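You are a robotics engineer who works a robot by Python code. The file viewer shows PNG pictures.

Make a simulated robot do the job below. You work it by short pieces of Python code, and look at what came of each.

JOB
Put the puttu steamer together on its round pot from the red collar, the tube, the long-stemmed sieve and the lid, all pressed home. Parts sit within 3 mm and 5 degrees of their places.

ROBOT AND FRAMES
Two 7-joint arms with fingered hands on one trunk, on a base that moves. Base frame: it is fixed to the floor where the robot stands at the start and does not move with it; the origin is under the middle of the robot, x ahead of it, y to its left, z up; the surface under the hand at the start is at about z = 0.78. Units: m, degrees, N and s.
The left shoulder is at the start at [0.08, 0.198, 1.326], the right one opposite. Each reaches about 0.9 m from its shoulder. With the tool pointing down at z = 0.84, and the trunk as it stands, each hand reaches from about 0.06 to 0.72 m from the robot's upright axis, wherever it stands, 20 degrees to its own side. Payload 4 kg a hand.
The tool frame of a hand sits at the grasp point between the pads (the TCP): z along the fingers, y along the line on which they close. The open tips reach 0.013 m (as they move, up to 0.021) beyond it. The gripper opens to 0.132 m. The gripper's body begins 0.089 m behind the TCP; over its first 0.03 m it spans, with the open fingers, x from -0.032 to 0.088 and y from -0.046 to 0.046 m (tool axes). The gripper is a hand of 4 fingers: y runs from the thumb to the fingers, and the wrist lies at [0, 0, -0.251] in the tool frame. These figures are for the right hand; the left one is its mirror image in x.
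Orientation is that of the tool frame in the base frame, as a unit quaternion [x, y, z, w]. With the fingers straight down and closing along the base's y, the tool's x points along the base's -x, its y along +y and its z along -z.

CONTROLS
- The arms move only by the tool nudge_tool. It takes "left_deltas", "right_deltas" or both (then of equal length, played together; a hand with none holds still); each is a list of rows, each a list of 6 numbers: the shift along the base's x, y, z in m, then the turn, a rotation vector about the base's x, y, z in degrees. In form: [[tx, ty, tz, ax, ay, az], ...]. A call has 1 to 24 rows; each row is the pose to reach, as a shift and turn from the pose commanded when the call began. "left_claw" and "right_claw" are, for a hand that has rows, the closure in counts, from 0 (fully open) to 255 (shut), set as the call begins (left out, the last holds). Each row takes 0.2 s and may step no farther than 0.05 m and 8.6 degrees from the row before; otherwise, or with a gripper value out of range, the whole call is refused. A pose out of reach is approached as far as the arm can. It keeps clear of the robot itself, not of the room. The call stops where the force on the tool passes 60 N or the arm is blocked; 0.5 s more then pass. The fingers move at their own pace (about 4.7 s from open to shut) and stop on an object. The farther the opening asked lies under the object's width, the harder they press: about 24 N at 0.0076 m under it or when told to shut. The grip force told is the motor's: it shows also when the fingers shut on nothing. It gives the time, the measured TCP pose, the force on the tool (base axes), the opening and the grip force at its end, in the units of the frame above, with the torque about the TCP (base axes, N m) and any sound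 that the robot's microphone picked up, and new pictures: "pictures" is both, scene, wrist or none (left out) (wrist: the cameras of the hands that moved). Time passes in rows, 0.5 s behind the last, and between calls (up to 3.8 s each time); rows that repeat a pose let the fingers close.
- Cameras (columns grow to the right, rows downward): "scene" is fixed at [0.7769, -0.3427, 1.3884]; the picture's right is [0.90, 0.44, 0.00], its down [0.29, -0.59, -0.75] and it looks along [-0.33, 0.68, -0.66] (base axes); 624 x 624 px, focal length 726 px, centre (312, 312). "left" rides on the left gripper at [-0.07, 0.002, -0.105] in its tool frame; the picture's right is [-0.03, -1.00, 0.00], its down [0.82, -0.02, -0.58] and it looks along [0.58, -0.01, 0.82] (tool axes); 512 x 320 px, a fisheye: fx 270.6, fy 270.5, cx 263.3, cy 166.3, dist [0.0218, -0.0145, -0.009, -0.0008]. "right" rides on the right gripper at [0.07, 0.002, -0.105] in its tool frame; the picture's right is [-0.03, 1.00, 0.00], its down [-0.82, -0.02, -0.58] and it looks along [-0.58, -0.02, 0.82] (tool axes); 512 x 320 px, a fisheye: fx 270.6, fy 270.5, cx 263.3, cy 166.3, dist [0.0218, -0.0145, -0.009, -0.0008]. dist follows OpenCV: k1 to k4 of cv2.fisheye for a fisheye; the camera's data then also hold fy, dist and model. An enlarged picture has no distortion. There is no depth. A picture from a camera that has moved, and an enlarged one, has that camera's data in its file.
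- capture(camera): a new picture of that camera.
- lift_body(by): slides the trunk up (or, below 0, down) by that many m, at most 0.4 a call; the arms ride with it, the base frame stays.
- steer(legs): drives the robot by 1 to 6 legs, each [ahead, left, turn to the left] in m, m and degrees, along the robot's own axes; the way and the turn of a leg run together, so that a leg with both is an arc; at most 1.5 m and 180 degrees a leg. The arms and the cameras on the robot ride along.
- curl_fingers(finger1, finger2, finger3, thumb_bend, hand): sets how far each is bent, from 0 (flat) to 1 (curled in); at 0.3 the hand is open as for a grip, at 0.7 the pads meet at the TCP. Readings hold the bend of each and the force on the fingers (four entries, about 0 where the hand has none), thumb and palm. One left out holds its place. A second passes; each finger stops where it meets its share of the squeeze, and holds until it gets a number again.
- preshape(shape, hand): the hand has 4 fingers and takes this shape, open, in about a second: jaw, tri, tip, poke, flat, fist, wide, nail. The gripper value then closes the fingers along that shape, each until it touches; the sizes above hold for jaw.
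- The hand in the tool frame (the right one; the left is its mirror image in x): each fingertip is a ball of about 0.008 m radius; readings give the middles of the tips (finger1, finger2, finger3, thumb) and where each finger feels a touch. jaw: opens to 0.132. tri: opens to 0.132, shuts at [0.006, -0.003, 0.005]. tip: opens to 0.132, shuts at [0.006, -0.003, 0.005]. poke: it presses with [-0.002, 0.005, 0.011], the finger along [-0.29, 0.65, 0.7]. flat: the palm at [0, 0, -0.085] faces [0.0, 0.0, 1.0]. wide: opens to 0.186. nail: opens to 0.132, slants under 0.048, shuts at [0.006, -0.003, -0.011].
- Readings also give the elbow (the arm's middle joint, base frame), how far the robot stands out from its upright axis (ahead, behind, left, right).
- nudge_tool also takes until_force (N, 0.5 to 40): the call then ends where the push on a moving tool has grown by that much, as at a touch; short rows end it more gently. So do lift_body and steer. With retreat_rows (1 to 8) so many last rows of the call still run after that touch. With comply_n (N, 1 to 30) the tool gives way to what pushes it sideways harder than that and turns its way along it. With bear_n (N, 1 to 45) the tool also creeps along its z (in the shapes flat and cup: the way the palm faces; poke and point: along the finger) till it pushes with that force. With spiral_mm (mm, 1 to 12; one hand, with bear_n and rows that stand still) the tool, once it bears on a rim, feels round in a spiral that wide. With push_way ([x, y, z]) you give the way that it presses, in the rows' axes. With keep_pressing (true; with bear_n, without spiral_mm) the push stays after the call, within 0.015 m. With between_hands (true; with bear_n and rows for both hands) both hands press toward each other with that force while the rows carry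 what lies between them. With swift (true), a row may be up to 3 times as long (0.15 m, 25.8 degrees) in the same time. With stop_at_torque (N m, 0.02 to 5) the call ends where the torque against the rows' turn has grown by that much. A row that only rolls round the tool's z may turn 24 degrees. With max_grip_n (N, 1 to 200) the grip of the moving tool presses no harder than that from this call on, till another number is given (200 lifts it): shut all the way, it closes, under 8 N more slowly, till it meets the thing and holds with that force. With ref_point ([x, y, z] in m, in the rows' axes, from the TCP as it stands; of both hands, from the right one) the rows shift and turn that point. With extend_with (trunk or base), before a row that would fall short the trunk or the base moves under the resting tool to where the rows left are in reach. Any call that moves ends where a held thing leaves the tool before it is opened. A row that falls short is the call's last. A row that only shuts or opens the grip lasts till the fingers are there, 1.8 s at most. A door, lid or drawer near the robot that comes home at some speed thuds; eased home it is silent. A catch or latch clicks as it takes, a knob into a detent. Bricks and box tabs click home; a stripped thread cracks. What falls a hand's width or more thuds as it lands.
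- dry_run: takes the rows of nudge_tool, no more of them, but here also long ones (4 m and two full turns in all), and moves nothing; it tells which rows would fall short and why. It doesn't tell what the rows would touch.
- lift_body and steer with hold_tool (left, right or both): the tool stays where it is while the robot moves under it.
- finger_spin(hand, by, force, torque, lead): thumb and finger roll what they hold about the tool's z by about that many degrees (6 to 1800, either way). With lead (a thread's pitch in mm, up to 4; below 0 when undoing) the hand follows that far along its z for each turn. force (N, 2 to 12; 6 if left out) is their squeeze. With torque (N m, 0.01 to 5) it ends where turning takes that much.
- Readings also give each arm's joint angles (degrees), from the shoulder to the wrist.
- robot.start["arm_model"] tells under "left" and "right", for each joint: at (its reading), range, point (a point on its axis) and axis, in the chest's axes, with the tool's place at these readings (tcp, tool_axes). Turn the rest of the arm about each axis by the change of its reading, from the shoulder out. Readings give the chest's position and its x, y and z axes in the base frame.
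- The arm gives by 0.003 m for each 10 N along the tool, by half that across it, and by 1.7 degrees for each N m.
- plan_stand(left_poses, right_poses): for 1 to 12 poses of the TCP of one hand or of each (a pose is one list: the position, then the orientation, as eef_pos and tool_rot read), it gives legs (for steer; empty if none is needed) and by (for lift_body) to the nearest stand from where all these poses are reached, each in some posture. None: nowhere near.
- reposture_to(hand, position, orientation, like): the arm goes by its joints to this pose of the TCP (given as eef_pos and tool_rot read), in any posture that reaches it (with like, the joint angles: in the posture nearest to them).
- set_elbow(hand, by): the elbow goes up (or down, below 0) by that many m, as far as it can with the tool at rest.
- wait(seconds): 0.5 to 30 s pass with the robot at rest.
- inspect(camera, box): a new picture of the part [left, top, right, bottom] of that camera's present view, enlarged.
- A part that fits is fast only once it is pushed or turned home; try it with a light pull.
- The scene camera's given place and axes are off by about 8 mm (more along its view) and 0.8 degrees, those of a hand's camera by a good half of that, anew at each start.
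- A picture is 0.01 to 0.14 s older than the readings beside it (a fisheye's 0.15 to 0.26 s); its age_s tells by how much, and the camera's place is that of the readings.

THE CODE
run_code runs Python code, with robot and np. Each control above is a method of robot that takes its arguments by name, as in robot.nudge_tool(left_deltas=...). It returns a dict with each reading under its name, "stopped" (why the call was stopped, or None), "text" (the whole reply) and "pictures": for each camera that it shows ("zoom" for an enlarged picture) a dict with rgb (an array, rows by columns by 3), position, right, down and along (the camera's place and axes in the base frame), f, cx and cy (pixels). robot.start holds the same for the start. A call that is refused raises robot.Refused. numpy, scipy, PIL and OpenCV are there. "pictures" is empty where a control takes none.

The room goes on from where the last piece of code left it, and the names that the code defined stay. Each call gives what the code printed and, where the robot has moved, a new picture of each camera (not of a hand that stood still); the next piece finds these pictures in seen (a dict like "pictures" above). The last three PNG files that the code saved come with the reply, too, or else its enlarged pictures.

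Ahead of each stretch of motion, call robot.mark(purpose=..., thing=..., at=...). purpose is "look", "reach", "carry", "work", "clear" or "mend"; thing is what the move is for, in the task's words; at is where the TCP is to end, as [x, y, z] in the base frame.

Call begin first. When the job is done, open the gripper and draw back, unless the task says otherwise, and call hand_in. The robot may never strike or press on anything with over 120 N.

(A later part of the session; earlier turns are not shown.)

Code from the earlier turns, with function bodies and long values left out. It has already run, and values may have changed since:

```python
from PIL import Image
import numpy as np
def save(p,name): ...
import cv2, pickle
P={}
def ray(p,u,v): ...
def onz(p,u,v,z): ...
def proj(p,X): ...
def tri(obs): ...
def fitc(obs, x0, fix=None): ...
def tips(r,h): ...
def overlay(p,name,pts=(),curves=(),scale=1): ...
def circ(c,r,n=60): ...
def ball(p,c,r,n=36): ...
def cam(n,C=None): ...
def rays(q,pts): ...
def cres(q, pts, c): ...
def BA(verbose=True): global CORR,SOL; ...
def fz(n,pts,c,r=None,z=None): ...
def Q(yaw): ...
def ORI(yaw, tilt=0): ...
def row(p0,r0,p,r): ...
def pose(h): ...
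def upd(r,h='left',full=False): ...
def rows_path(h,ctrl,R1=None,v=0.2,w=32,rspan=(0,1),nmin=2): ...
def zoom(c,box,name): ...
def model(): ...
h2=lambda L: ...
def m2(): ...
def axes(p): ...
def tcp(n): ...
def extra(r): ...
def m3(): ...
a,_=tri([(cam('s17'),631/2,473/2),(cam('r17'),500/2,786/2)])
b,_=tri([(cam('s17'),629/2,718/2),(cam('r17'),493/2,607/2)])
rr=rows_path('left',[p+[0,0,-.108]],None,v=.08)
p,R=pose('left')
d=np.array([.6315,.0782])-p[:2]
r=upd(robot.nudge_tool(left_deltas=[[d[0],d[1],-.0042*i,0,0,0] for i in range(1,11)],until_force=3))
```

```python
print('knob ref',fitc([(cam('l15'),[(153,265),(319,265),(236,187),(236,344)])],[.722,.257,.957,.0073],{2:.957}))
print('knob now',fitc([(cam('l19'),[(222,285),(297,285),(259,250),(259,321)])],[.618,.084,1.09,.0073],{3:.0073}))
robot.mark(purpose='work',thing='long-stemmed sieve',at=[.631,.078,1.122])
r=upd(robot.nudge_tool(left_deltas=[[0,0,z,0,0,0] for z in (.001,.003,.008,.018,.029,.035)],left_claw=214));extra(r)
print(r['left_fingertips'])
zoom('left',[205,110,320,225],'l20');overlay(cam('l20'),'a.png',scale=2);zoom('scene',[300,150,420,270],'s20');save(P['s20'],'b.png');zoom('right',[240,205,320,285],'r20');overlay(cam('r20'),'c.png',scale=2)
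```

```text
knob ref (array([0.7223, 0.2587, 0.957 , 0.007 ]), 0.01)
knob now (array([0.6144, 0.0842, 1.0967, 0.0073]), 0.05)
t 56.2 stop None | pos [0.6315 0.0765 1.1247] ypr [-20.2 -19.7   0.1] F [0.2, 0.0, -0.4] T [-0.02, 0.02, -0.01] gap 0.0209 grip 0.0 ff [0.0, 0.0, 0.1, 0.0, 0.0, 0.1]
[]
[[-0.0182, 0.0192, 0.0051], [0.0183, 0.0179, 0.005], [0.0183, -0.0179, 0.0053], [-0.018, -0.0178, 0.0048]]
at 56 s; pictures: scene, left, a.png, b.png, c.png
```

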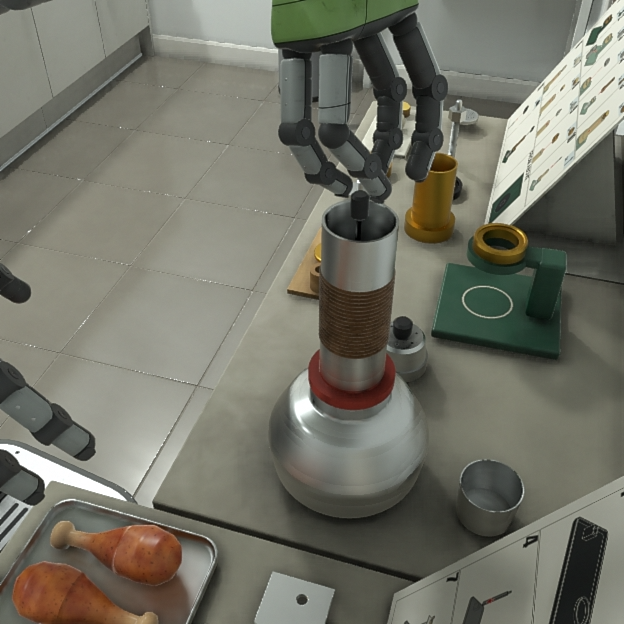

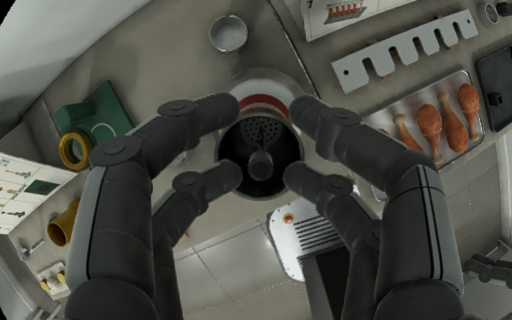

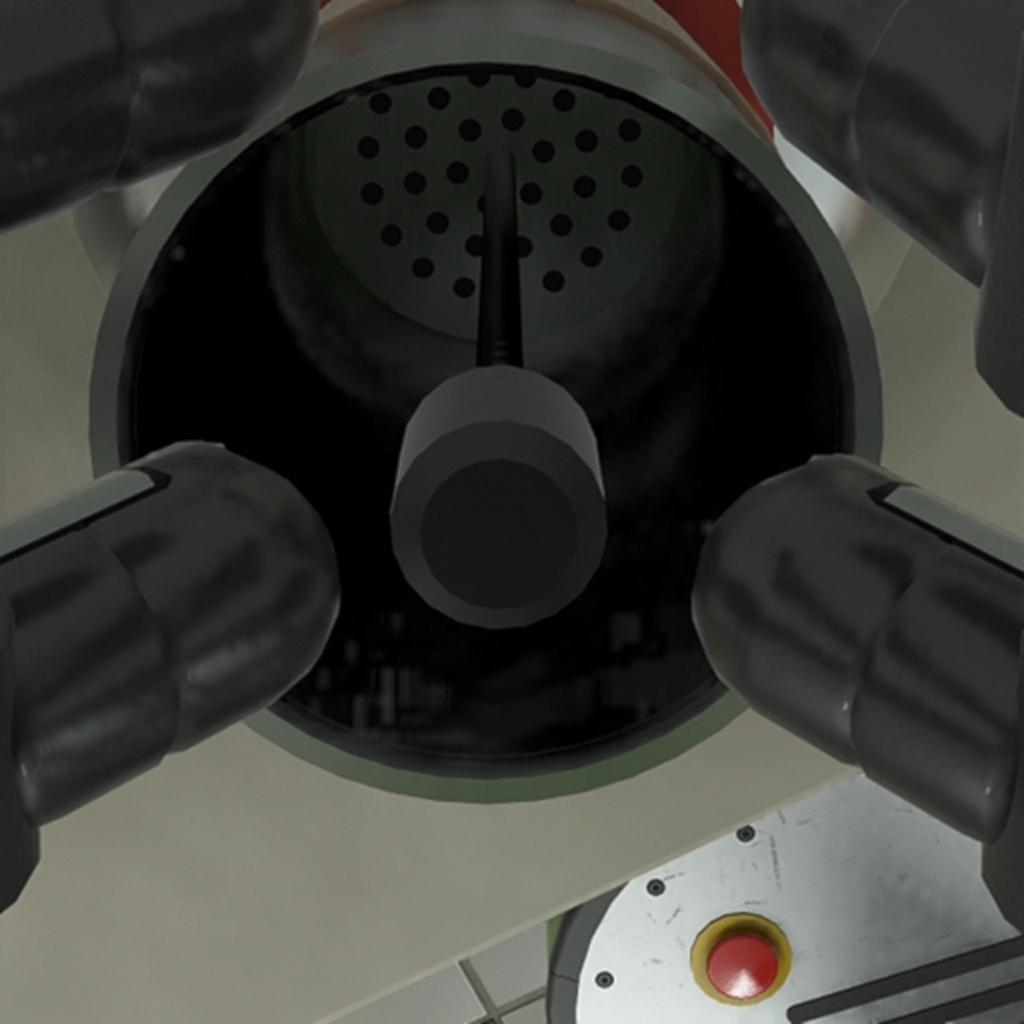

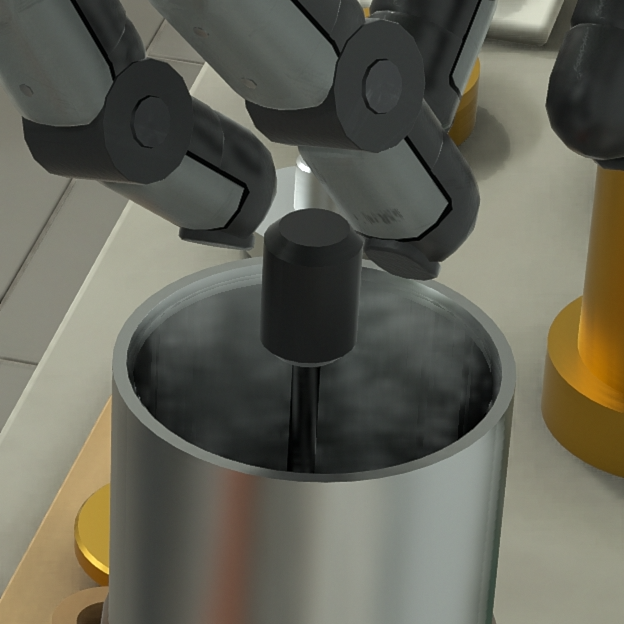

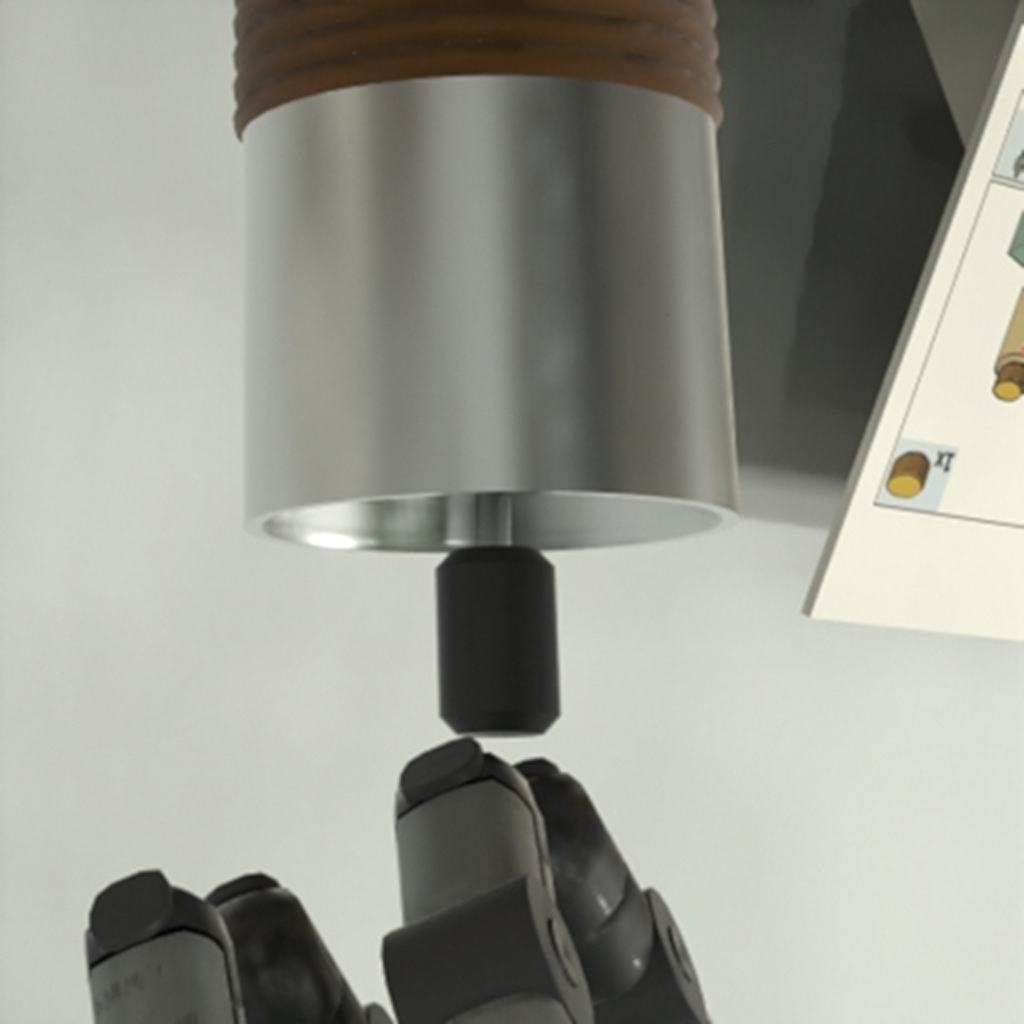

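```python
a,_=tri([(cam('s20'),313,227),(cam('r20'),500/2,734/2)]);b,_=tri([(cam('s20'),314,362),(cam('r20'),493/2,521/2)]);print('knob-rim',a-b)
sh=[.0006,.0012]
robot.mark(purpose='work',thing='long-stemmed sieve',at=[.632,.078,1.113])
r=upd(robot.nudge_tool(left_deltas=[[*sh,0,0,0,0]]*4+[[*sh,-.002*i,0,0,0] for i in range(1,11)],left_claw=255,max_grip_n=200,until_force=12));extra(r)
print(r['left_fingertips'],r.get('left_touch'))
zoom('left',[205,110,320,225],'l21');overlay(cam('l21'),'a.png');zoom('scene',[300,150,420,270],'s21');save(P['s21'],'b.png');zoom('right',[240,205,320,285],'r21');overlay(cam('r21'),'c.png',scale=2)
```

```text
knob-rim [-0.00074842 -0.00135673  0.02336776]
t 59.4 stop stopped in row 13 (left hand): the force on the tool changed by as much as was asked; the commanded pose now lies on the row's line, as far along as the tool got | pos [0.6337 0.0782 1.1193] ypr [-20.1 -20.    0. ] F [-0.5, -0.4, 2.1] T [0.01, 0.05, 0.0] gap 0.0002 grip 2.7 ff [0.0, 0.0, 0.0, 0.0, 0.1, 0.0]
["stopped in row 13 (left hand): the force on the tool changed by as much as was asked; the commanded pose now lies on the row's line, as far along as the tool got"]
[[-0.0178, 0.0065, 0.0048], [0.0182, 0.0083, 0.0051], [0.0182, -0.0046, 0.0042], [-0.0178, -0.0062, 0.0051]] None
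at 59 s; pictures: scene, left, a.png, b.png, c.png
```

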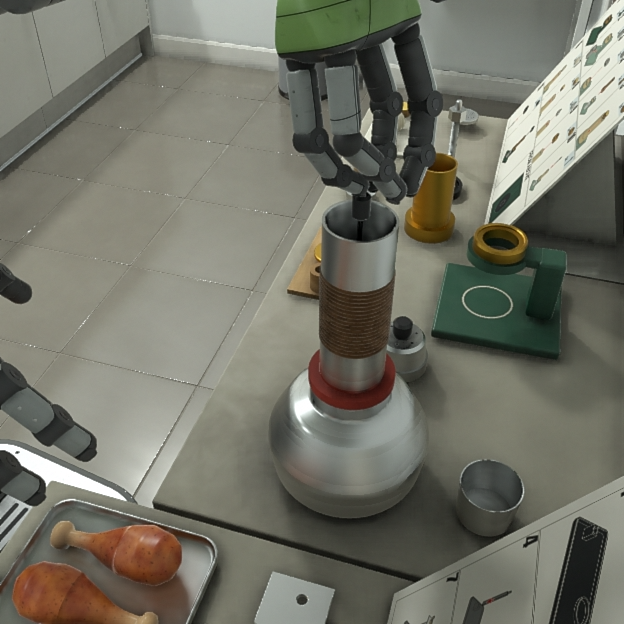

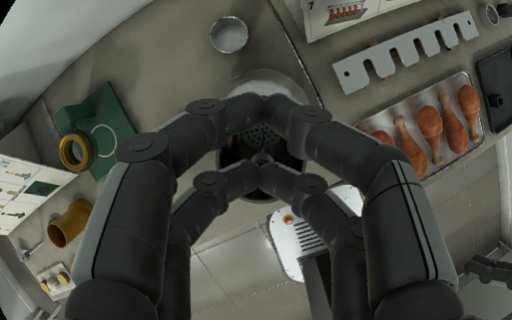

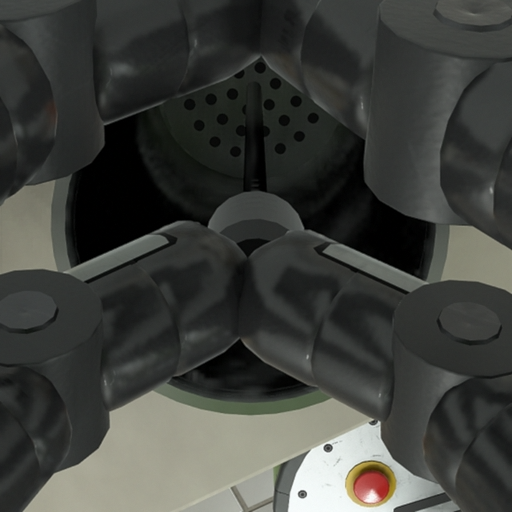

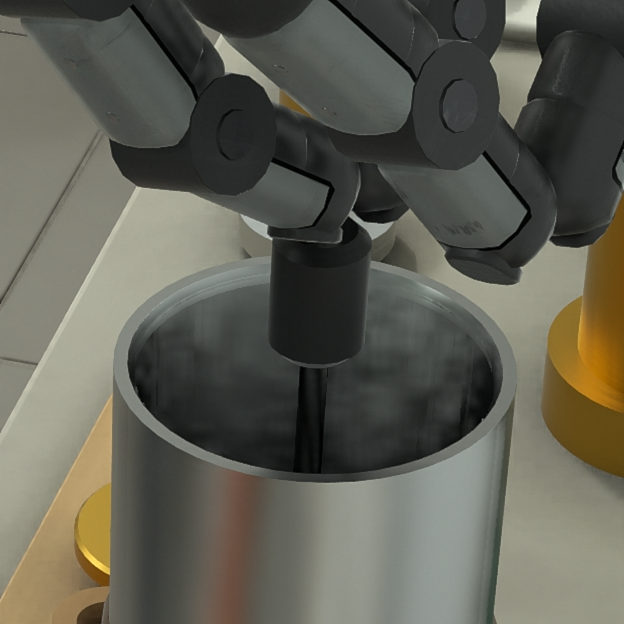

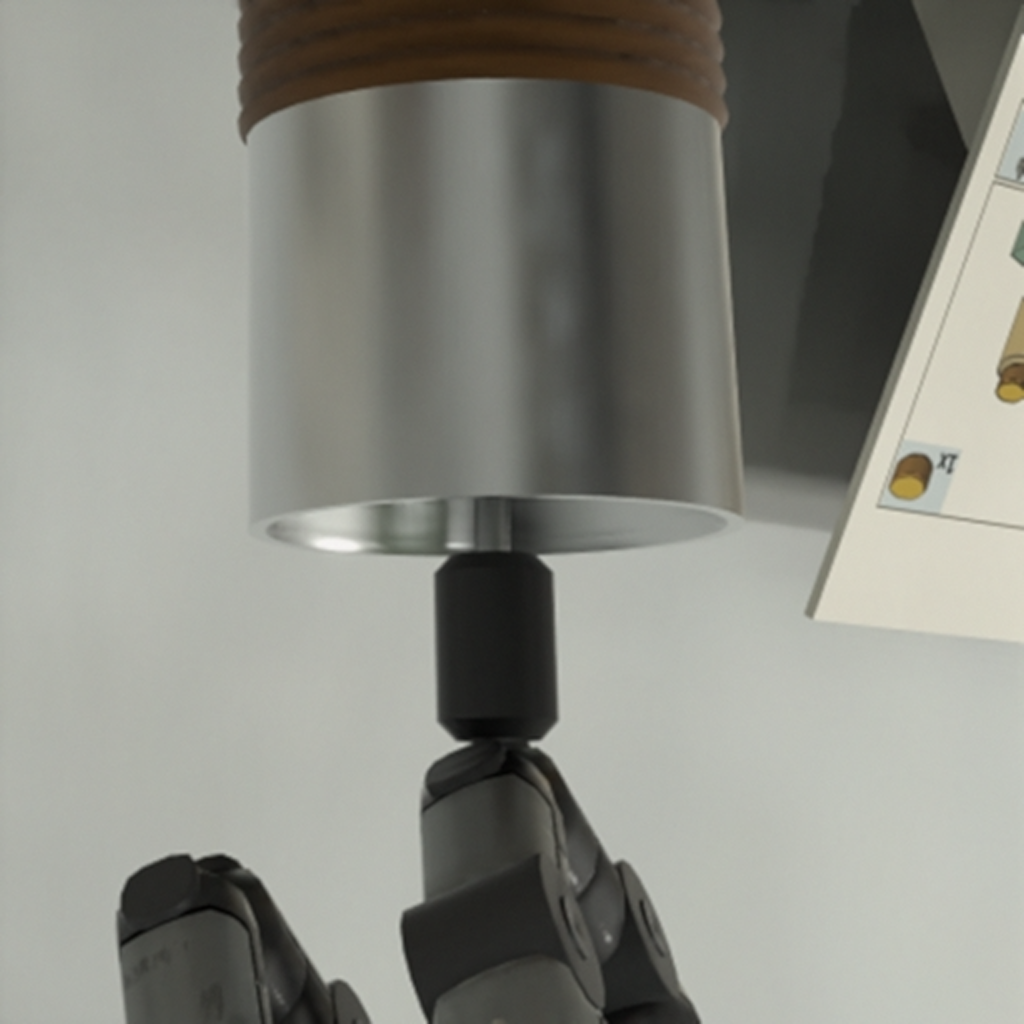

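```python
c=SOL['tube']
for z in (.795,.798,.801,.804,.807):
    o=[]
    for pts in ([(53,150),(42,92),(40,215)],[(83,145),(50,50),(55,255),(74,90),(76,205)],[(115,150),(75,45),(70,275)]):
        o.append([round(float(np.hypot(*(onz(cam('l_tube3'),u,v,z)[:2]-c[:2])))*1000,1) for u,v in pts])
    print(z,o)
print('rim check',[round(float(np.hypot(*(onz(cam('l_tube3'),u,v,c[2])[:2]-c[:2])))*1000,1) for u,v in [(7,150),(240,451),(450,345),(29,150),(240,428)]])
def enh(n,box,out,g=.5,s=4):
    im=np.asarray(P[n]['rgb']).astype(float)[box[1]:box[3],box[0]:box[2]]
    im=np.clip(im/np.percentile(im,85),0,1)**g*255
    Image.fromarray(cv2.resize(im.astype(np.uint8),None,fx=s,fy=s,interpolation=cv2.INTER_CUBIC)).save(out)
enh('l_tube3',[0,0,220,340],'a.png',1,3);enh('l13',[170,95,330,195],'b.png',.8,6);enh('l20',[120,20,380,220],'c.png',.8,4)
```

```text
0.795 [[17.5, 17.9, 17.7], [23.0, 22.3, 24.0, 22.7, 23.6], [28.9, 25.7, 28.6]]
0.798 [[16.8, 17.2, 17.0], [22.1, 21.6, 23.3, 22.0, 22.8], [28.0, 25.0, 27.9]]
0.801 [[16.0, 16.5, 16.4], [21.3, 21.0, 22.6, 21.2, 22.0], [27.1, 24.2, 27.2]]
0.804 [[15.2, 15.8, 15.7], [20.5, 20.3, 22.0, 20.4, 21.2], [26.2, 23.5, 26.5]]
0.807 [[14.4, 15.2, 15.0], [19.7, 19.7, 21.3, 19.6, 20.4], [25.4, 22.8, 25.8]]
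rim check [28.9, 29.1, 27.4, 26.9, 27.0]
at 59 s; pictures: a.png, b.png, c.png
```

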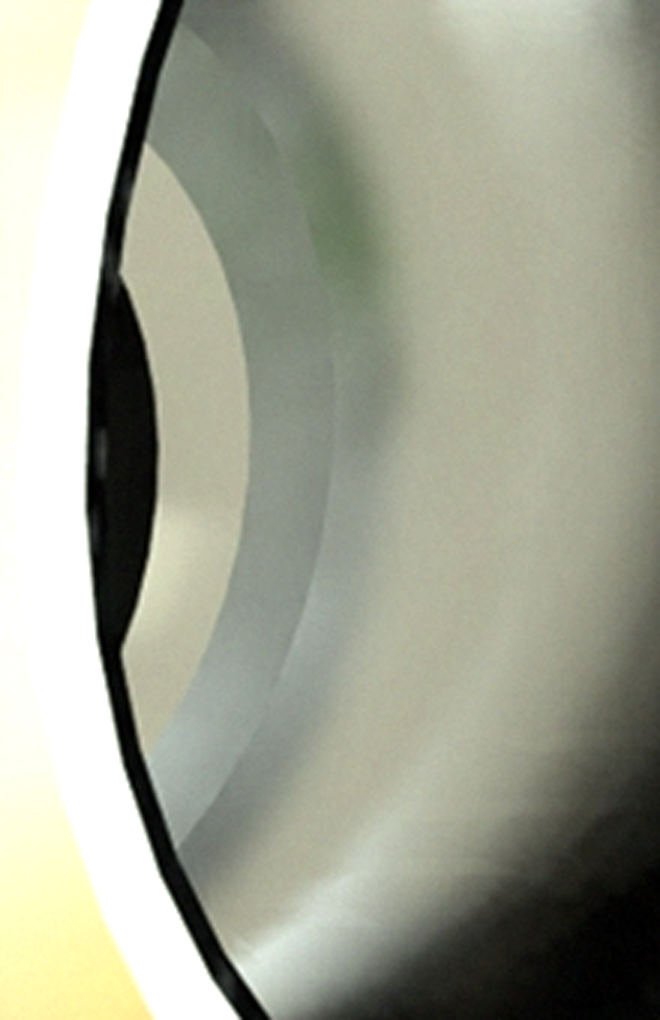

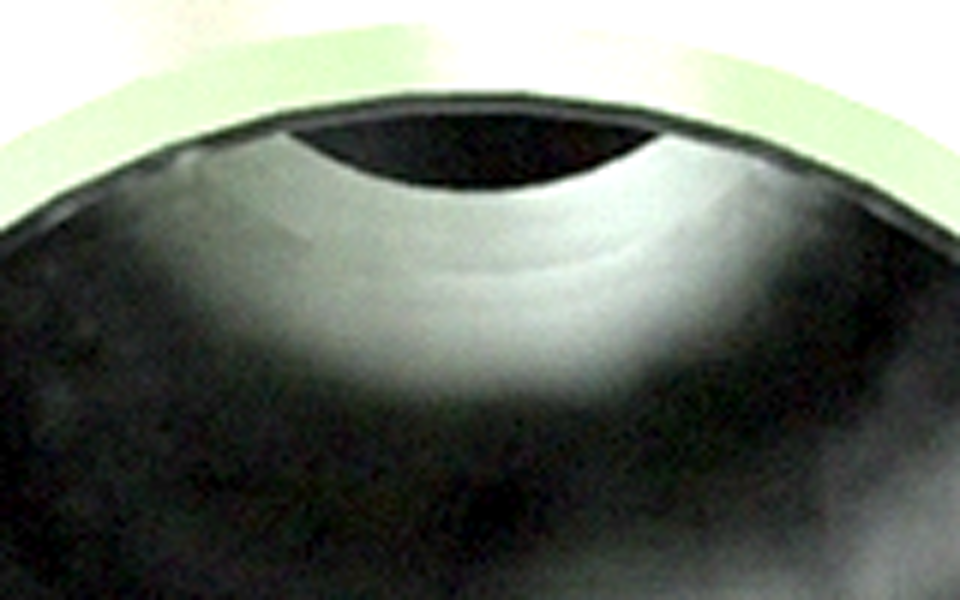

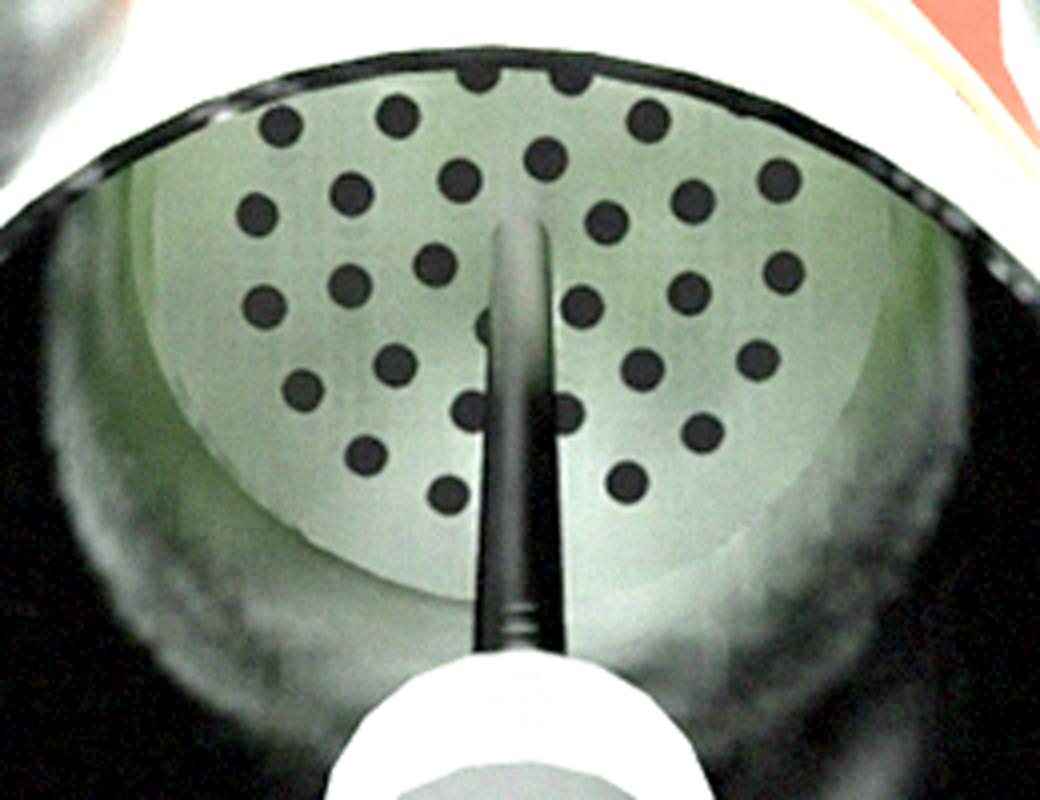

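```python
robot.mark(purpose='work',thing='long-stemmed sieve',at=[.632,.078,1.116])
r=upd(robot.nudge_tool(left_deltas=[[-.0006*min(i,5),0,0,0,0,0] for i in range(1,9)],bear_n=24,push_way=[0,0,-1]));extra(r)
print(r['left_fingertips'],r.get('left_touch'))
zoom('scene',[300,150,420,270],'s22');save(P['s22'],'b.png');zoom('right',[240,205,320,285],'r22');overlay(cam('r22'),'c.png',scale=2)
```

```text
t 61.5 stop None | pos [0.6277 0.0771 1.1148] ypr [-20.2 -20.3   0.5] F [1.4, -1.2, 22.5] T [0.23, 0.3, 0.0] gap 0.0022 grip 2.8 ff [0.0, 10.6, 18.5, 0.0, 0.0, 0.0]
[]
[[-0.0177, 0.0061, 0.0047], [0.0181, 0.011, 0.0057], [0.0185, -0.0014, -0.0001], [-0.0178, -0.0068, 0.0037]] [None, [0.0207, 0.0067, 0.009], [0.0238, 0.0035, 0.0082], None]
at 61 s; pictures: scene, left, b.png, c.png
```

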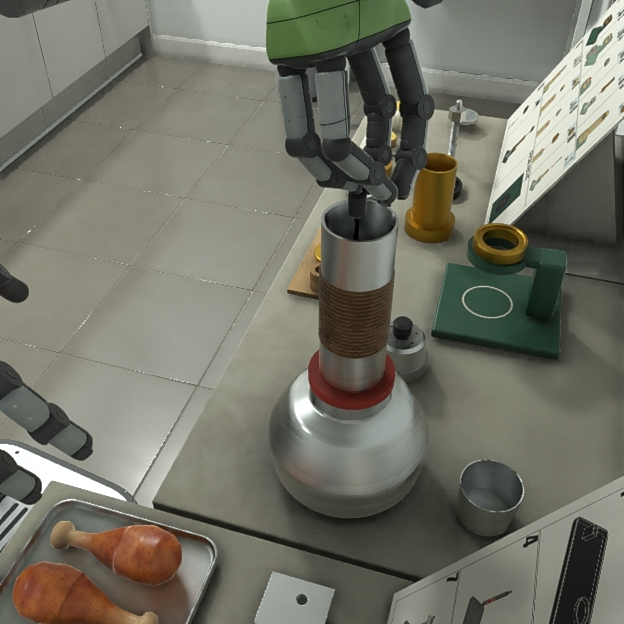

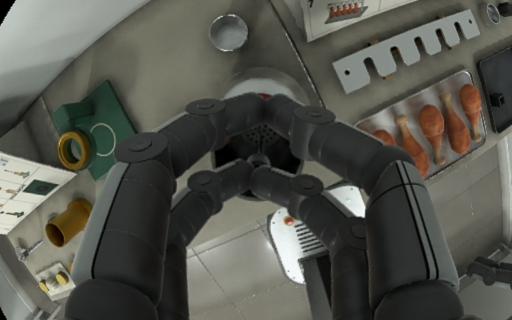

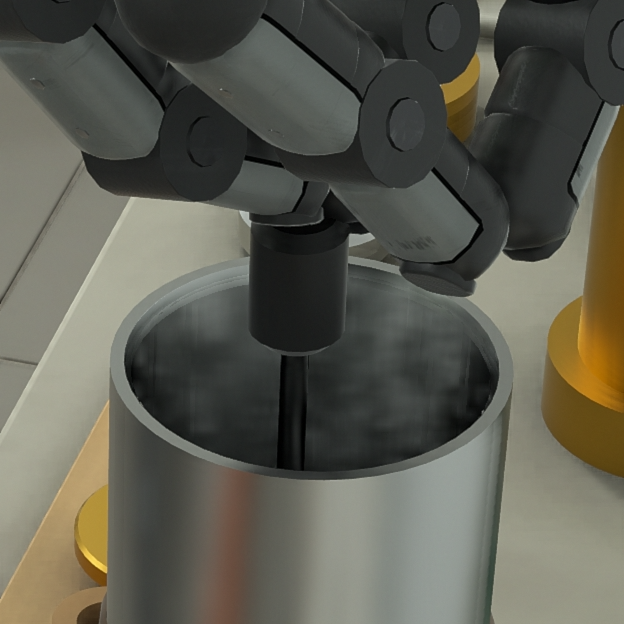

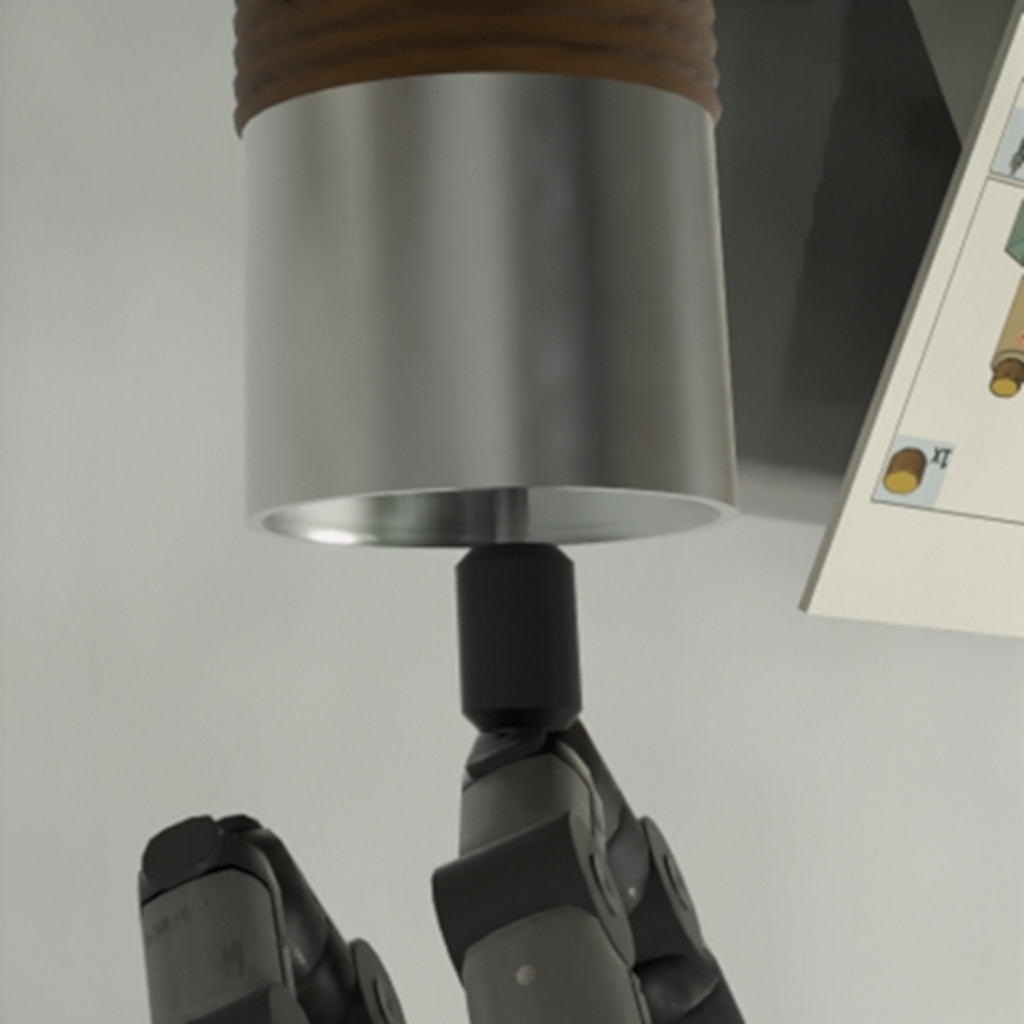

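```python
PIN2=np.array([-.018,0,.005]);RV=ORI(-40)
G=np.array([.6175,.084,1.091])-RV.apply(PIN2);print(G)
robot.mark(purpose='reach',thing='long-stemmed sieve',at=[float(g) for g in G])
r=upd(robot.nudge_tool(left_deltas=[[0,0,z,0,0,0] for z in (.008,.018,.024)]));extra(r)
p,R=pose('left')
if abs(r['left_wrist_force'][2])<2.5:
    rr=rows_path('left',[[G[0],G[1],1.13],G],RV,v=.08,rspan=(0,.7));print(len(rr))
    r=upd(robot.nudge_tool(left_deltas=rr,left_claw=195));extra(r);print(r['left_fingertips'])
zoom('left',[185,50,345,210],'l23');zoom('scene',[300,150,420,270],'s23');zoom('right',[240,205,320,285],'r23')
p,R=tcp('l23');print(p,p+R.apply(PIN2))
overlay(cam('l23'),'a.png',[p+R.apply(PIN2)+[0,0,.009]],scale=2);save(P['s23'],'b.png');overlay(cam('r23'),'c.png',scale=2)
```

```text
[0.6037112  0.09557018 1.096     ]
t 62.7 stop None | pos [0.6287 0.078  1.1246] ypr [-20.  -20.    0.3] F [-0.9, 0.2, -0.1] T [0.04, -0.03, -0.02] gap 0.0 grip 3.0 ff [0.1, 0.0, 0.0, 0.1, 0.0, 0.0]
[]
9
t 64.9 stop None | pos [0.6037 0.0948 1.096 ] ypr [-40.   -0.3  -0.5] F [0.1, 0.4, -0.8] T [0.0, -0.02, -0.01] gap 0.0316 grip 0.0 ff [0.0, 0.0, 0.1, 0.0, 0.0, 0.0]
[]
[[-0.0185, 0.0244, 0.006], [0.0182, 0.0241, 0.0046], [0.0176, -0.024, 0.0047], [-0.0176, -0.0238, 0.0048]]
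[0.6042 0.0949 1.0978] [0.61798859 0.08329303 1.09288543]
at 65 s; pictures: scene, left, a.png, b.png, c.png
```

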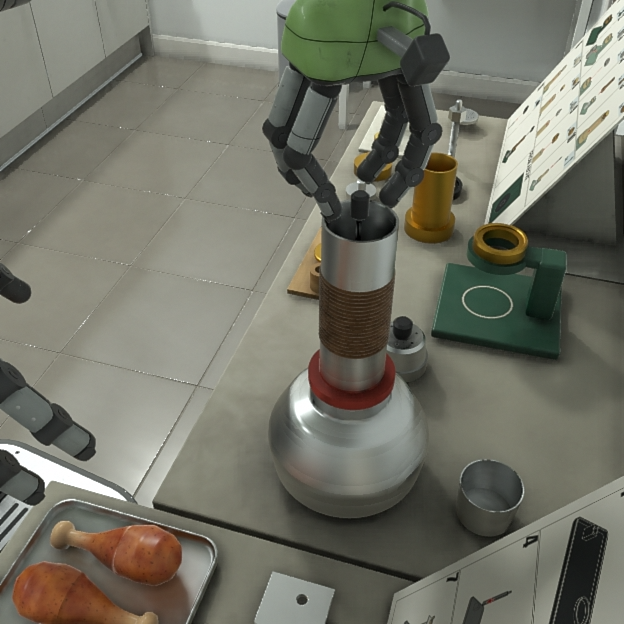

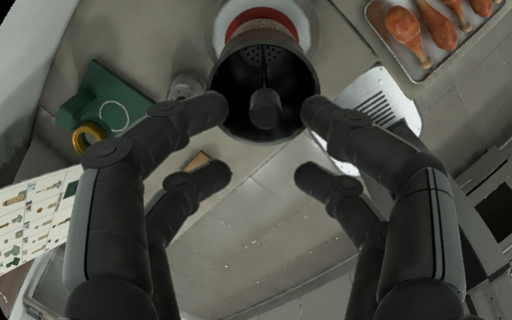

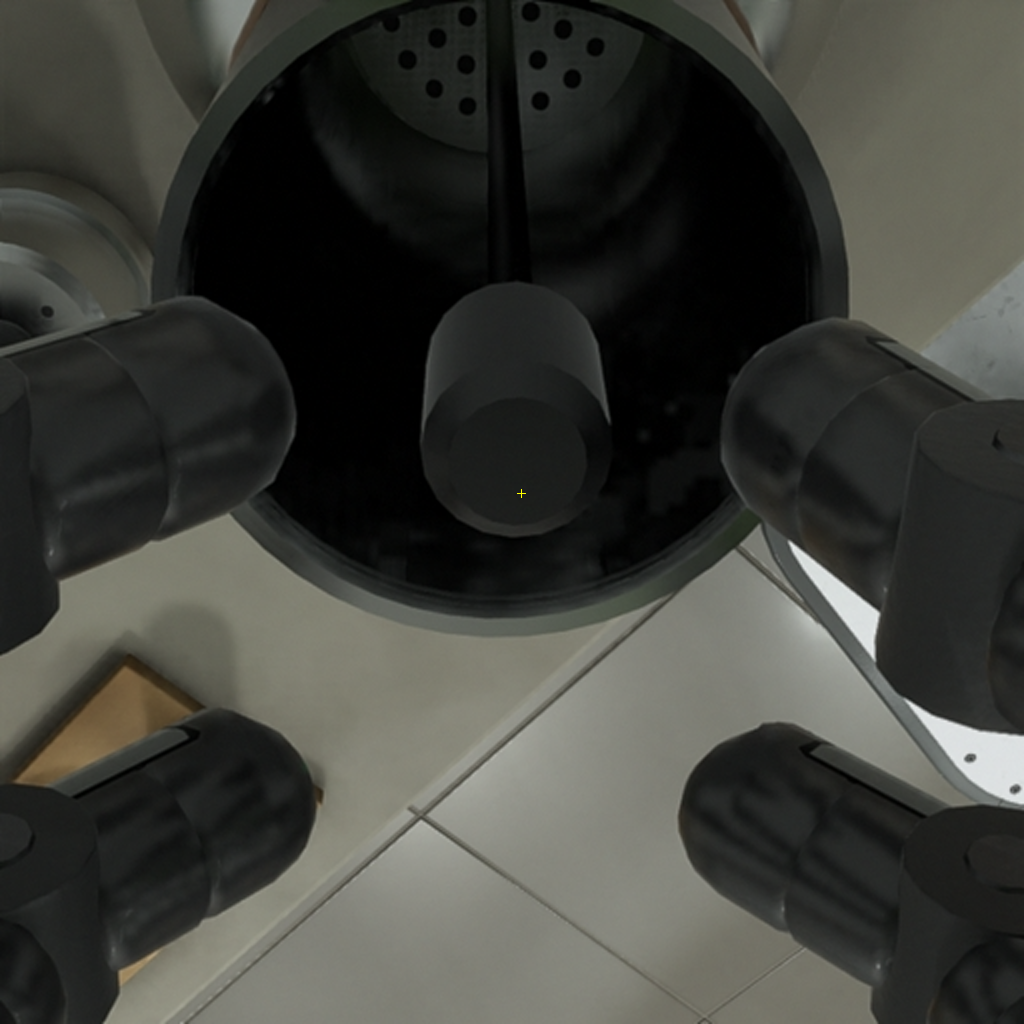

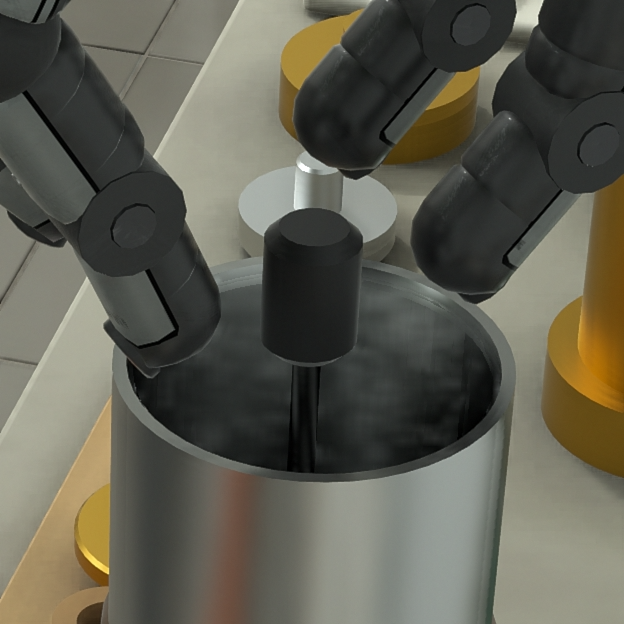

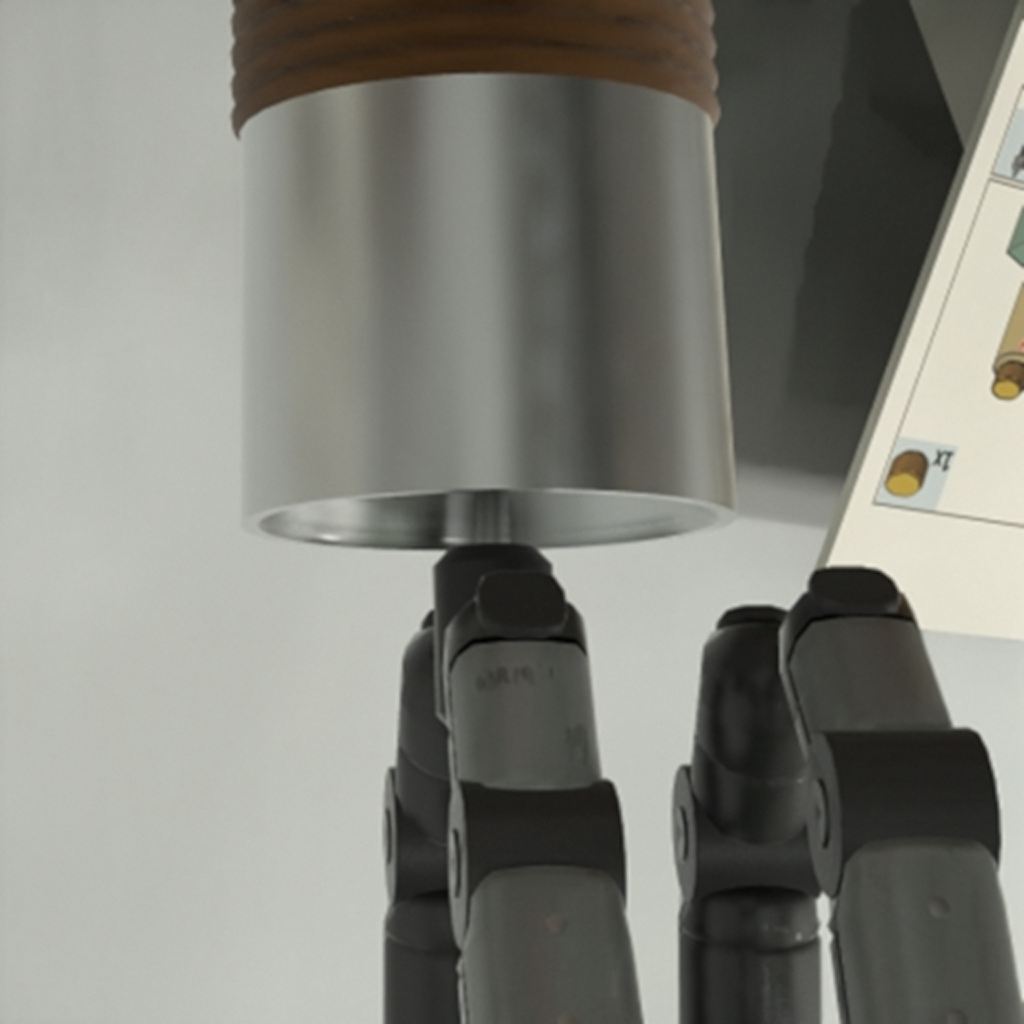

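```python
robot.mark(purpose='work',thing='long-stemmed sieve',at=[.604,.095,1.099])
r=upd(robot.nudge_tool(left_deltas=[[0,-.0005,-.001,0,0,0]]*8,left_claw=255,max_grip_n=18));extra(r);print(r['left_fingertips'],r.get('left_touch'))
r=upd(robot.nudge_tool(left_deltas=[[0,0,z,0,0,0] for z in (.0015,.003,.004)]));extra(r);print(r['left_fingertips'],r.get('left_touch'))
robot.capture(camera='left')
zoom('left',[185,50,345,210],'l24');zoom('scene',[300,150,420,270],'s24');zoom('right',[240,205,320,285],'r24')
overlay(cam('l24'),'a.png');save(P['s24'],'b.png');overlay(cam('r24'),'c.png',scale=2)
```

```text
t 66.9 stop None | pos [0.6024 0.0948 1.0948] ypr [-40.   -0.2  -0.4] F [-1.0, 0.4, 0.1] T [-0.01, -0.04, -0.01] gap 0.0077 grip 18.1 ff [15.3, 0.0, 0.0, 0.1, 15.4, 0.1]
[]
[[-0.018, 0.0115, 0.0035], [0.0181, 0.0036, 0.0045], [0.0174, -0.0061, 0.0038], [-0.0182, -0.0117, 0.0033]] [[-0.0179, 0.0067, 0.0043], None, None, [-0.018, -0.0067, 0.0043]]
t 67.8 stop None | pos [0.6047 0.0955 1.0996] ypr [-40.   -0.3  -0.4] F [0.3, -0.5, 0.0] T [0.0, 0.02, -0.01] gap 0.0077 grip 17.8 ff [15.5, 0.1, 0.0, 0.1, 15.6, 0.0]
[]
[[-0.018, 0.0115, 0.0035], [0.0181, 0.0036, 0.0045], [0.0174, -0.0061, 0.0038], [-0.0182, -0.0117, 0.0033]] [[-0.0177, 0.0061, 0.0043], None, None, [-0.018, -0.0066, 0.0042]]
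at 68 s; pictures: scene, left, a.png, b.png, c.png
```

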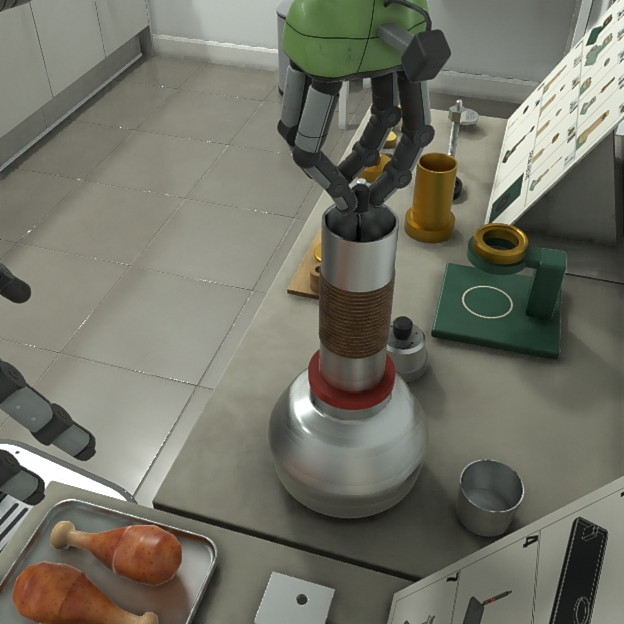

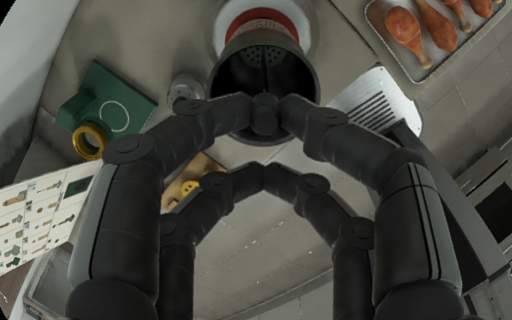

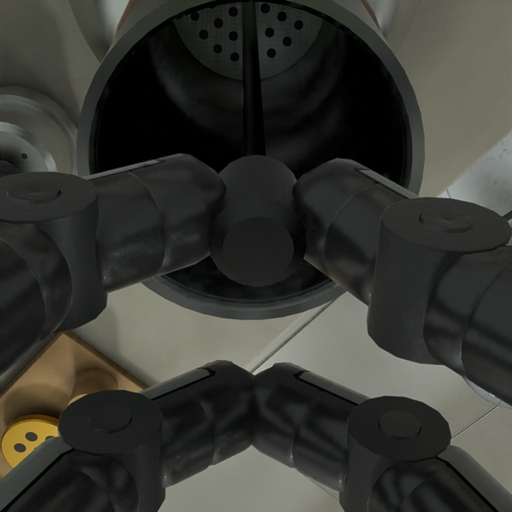

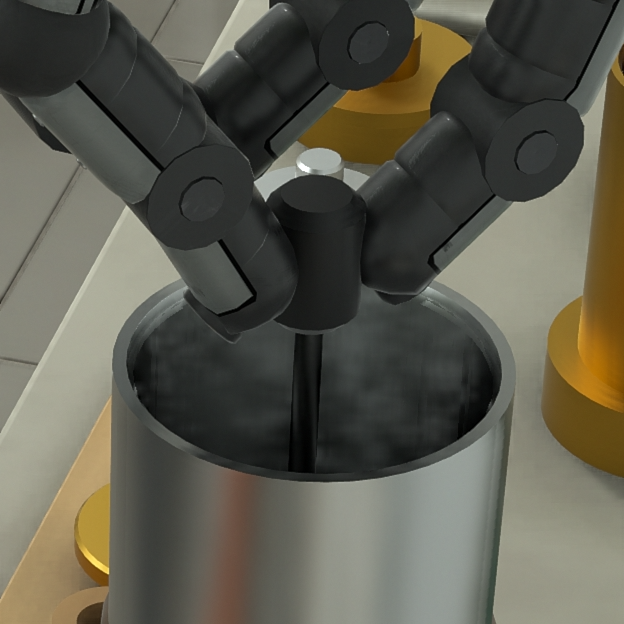

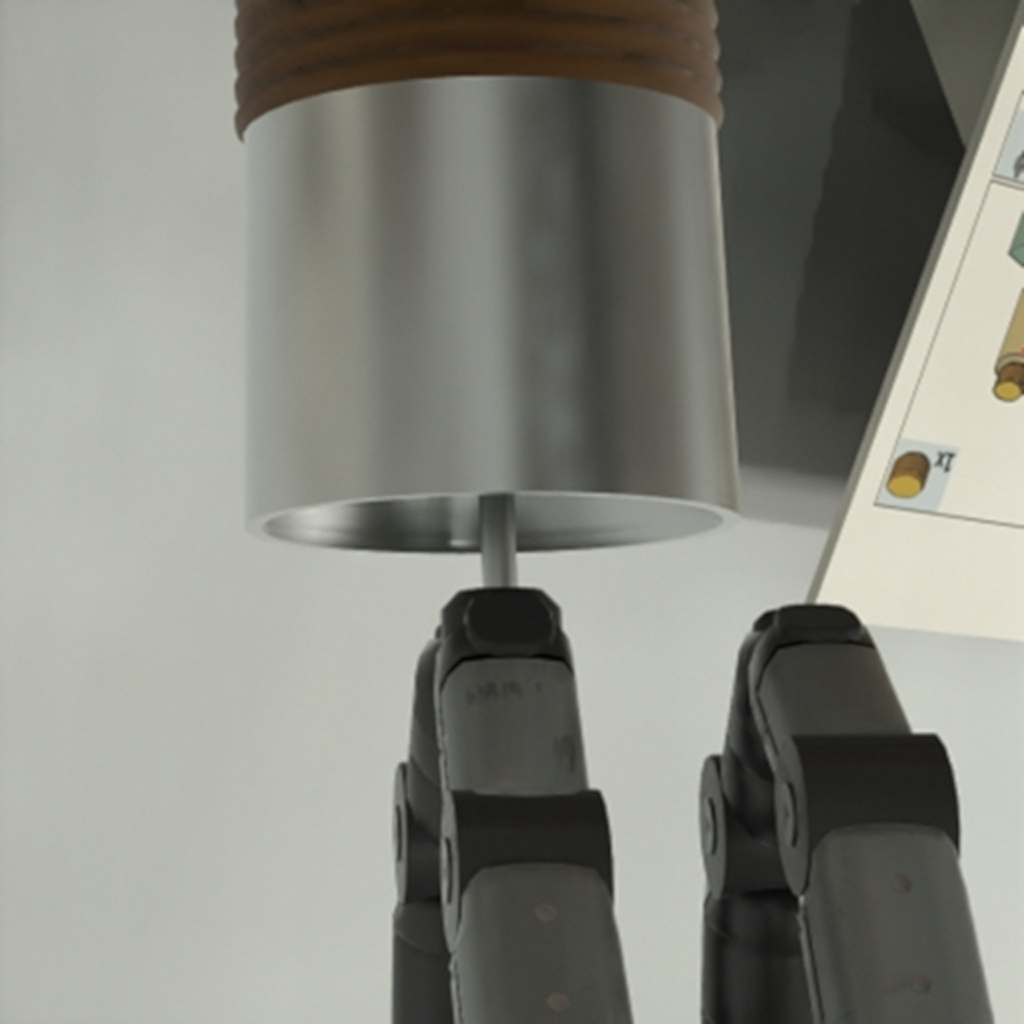

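```python
robot.mark(purpose='work',thing='long-stemmed sieve',at=[.604,.095,1.094])
r=upd(robot.nudge_tool(left_deltas=[[0,0,z,0,0,0] for z in (.008,.022,.032,.035)],left_claw=255,max_grip_n=200));extra(r)
r=upd(robot.nudge_tool(left_deltas=[[0,-.0005,-z,0,0,0] for z in list(np.arange(.005,.0401,.005))+[.043,.046,.048,.050,.052]],until_force=14));extra(r);print(r['left_fingertips'],r.get('left_touch'))
zoom('left',[185,50,345,210],'l25');zoom('scene',[300,150,420,270],'s25');zoom('right',[240,205,320,285],'r25')
overlay(cam('l25'),'a.png');save(P['s25'],'b.png');overlay(cam('r25'),'c.png',scale=2)
```

```text
t 68.9 stop None | pos [0.6031 0.0966 1.1353] ypr [-40.   -0.2  -0.4] F [-0.4, 0.6, -0.6] T [-0.02, -0.04, -0.01] gap 0.0076 grip 24.7 ff [20.7, 0.0, 0.0, 0.0, 20.9, 0.0]
[]
t 72.2 stop stopped in row 13 (left hand): the force on the tool changed by as much as was asked; the commanded pose now lies on the row's line, as far along as the tool got | pos [0.6052 0.0952 1.0923] ypr [-40.1  -0.5   0.2] F [-0.3, 0.0, 3.7] T [-0.04, -0.04, 0.03] gap 0.0081 grip 23.9 ff [23.4, 0.0, 0.1, 0.0, 23.0, 0.0]
["stopped in row 13 (left hand): the force on the tool changed by as much as was asked; the commanded pose now lies on the row's line, as far along as the tool got"]
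[[-0.018, 0.0115, 0.0035], [0.0181, 0.0036, 0.0045], [0.0174, -0.0061, 0.0038], [-0.0182, -0.0117, 0.0033]] [[-0.0177, 0.0055, 0.004], None, None, [-0.0163, -0.0071, 0.004]]
at 72 s; pictures: scene, left, a.png, b.png, c.png
```

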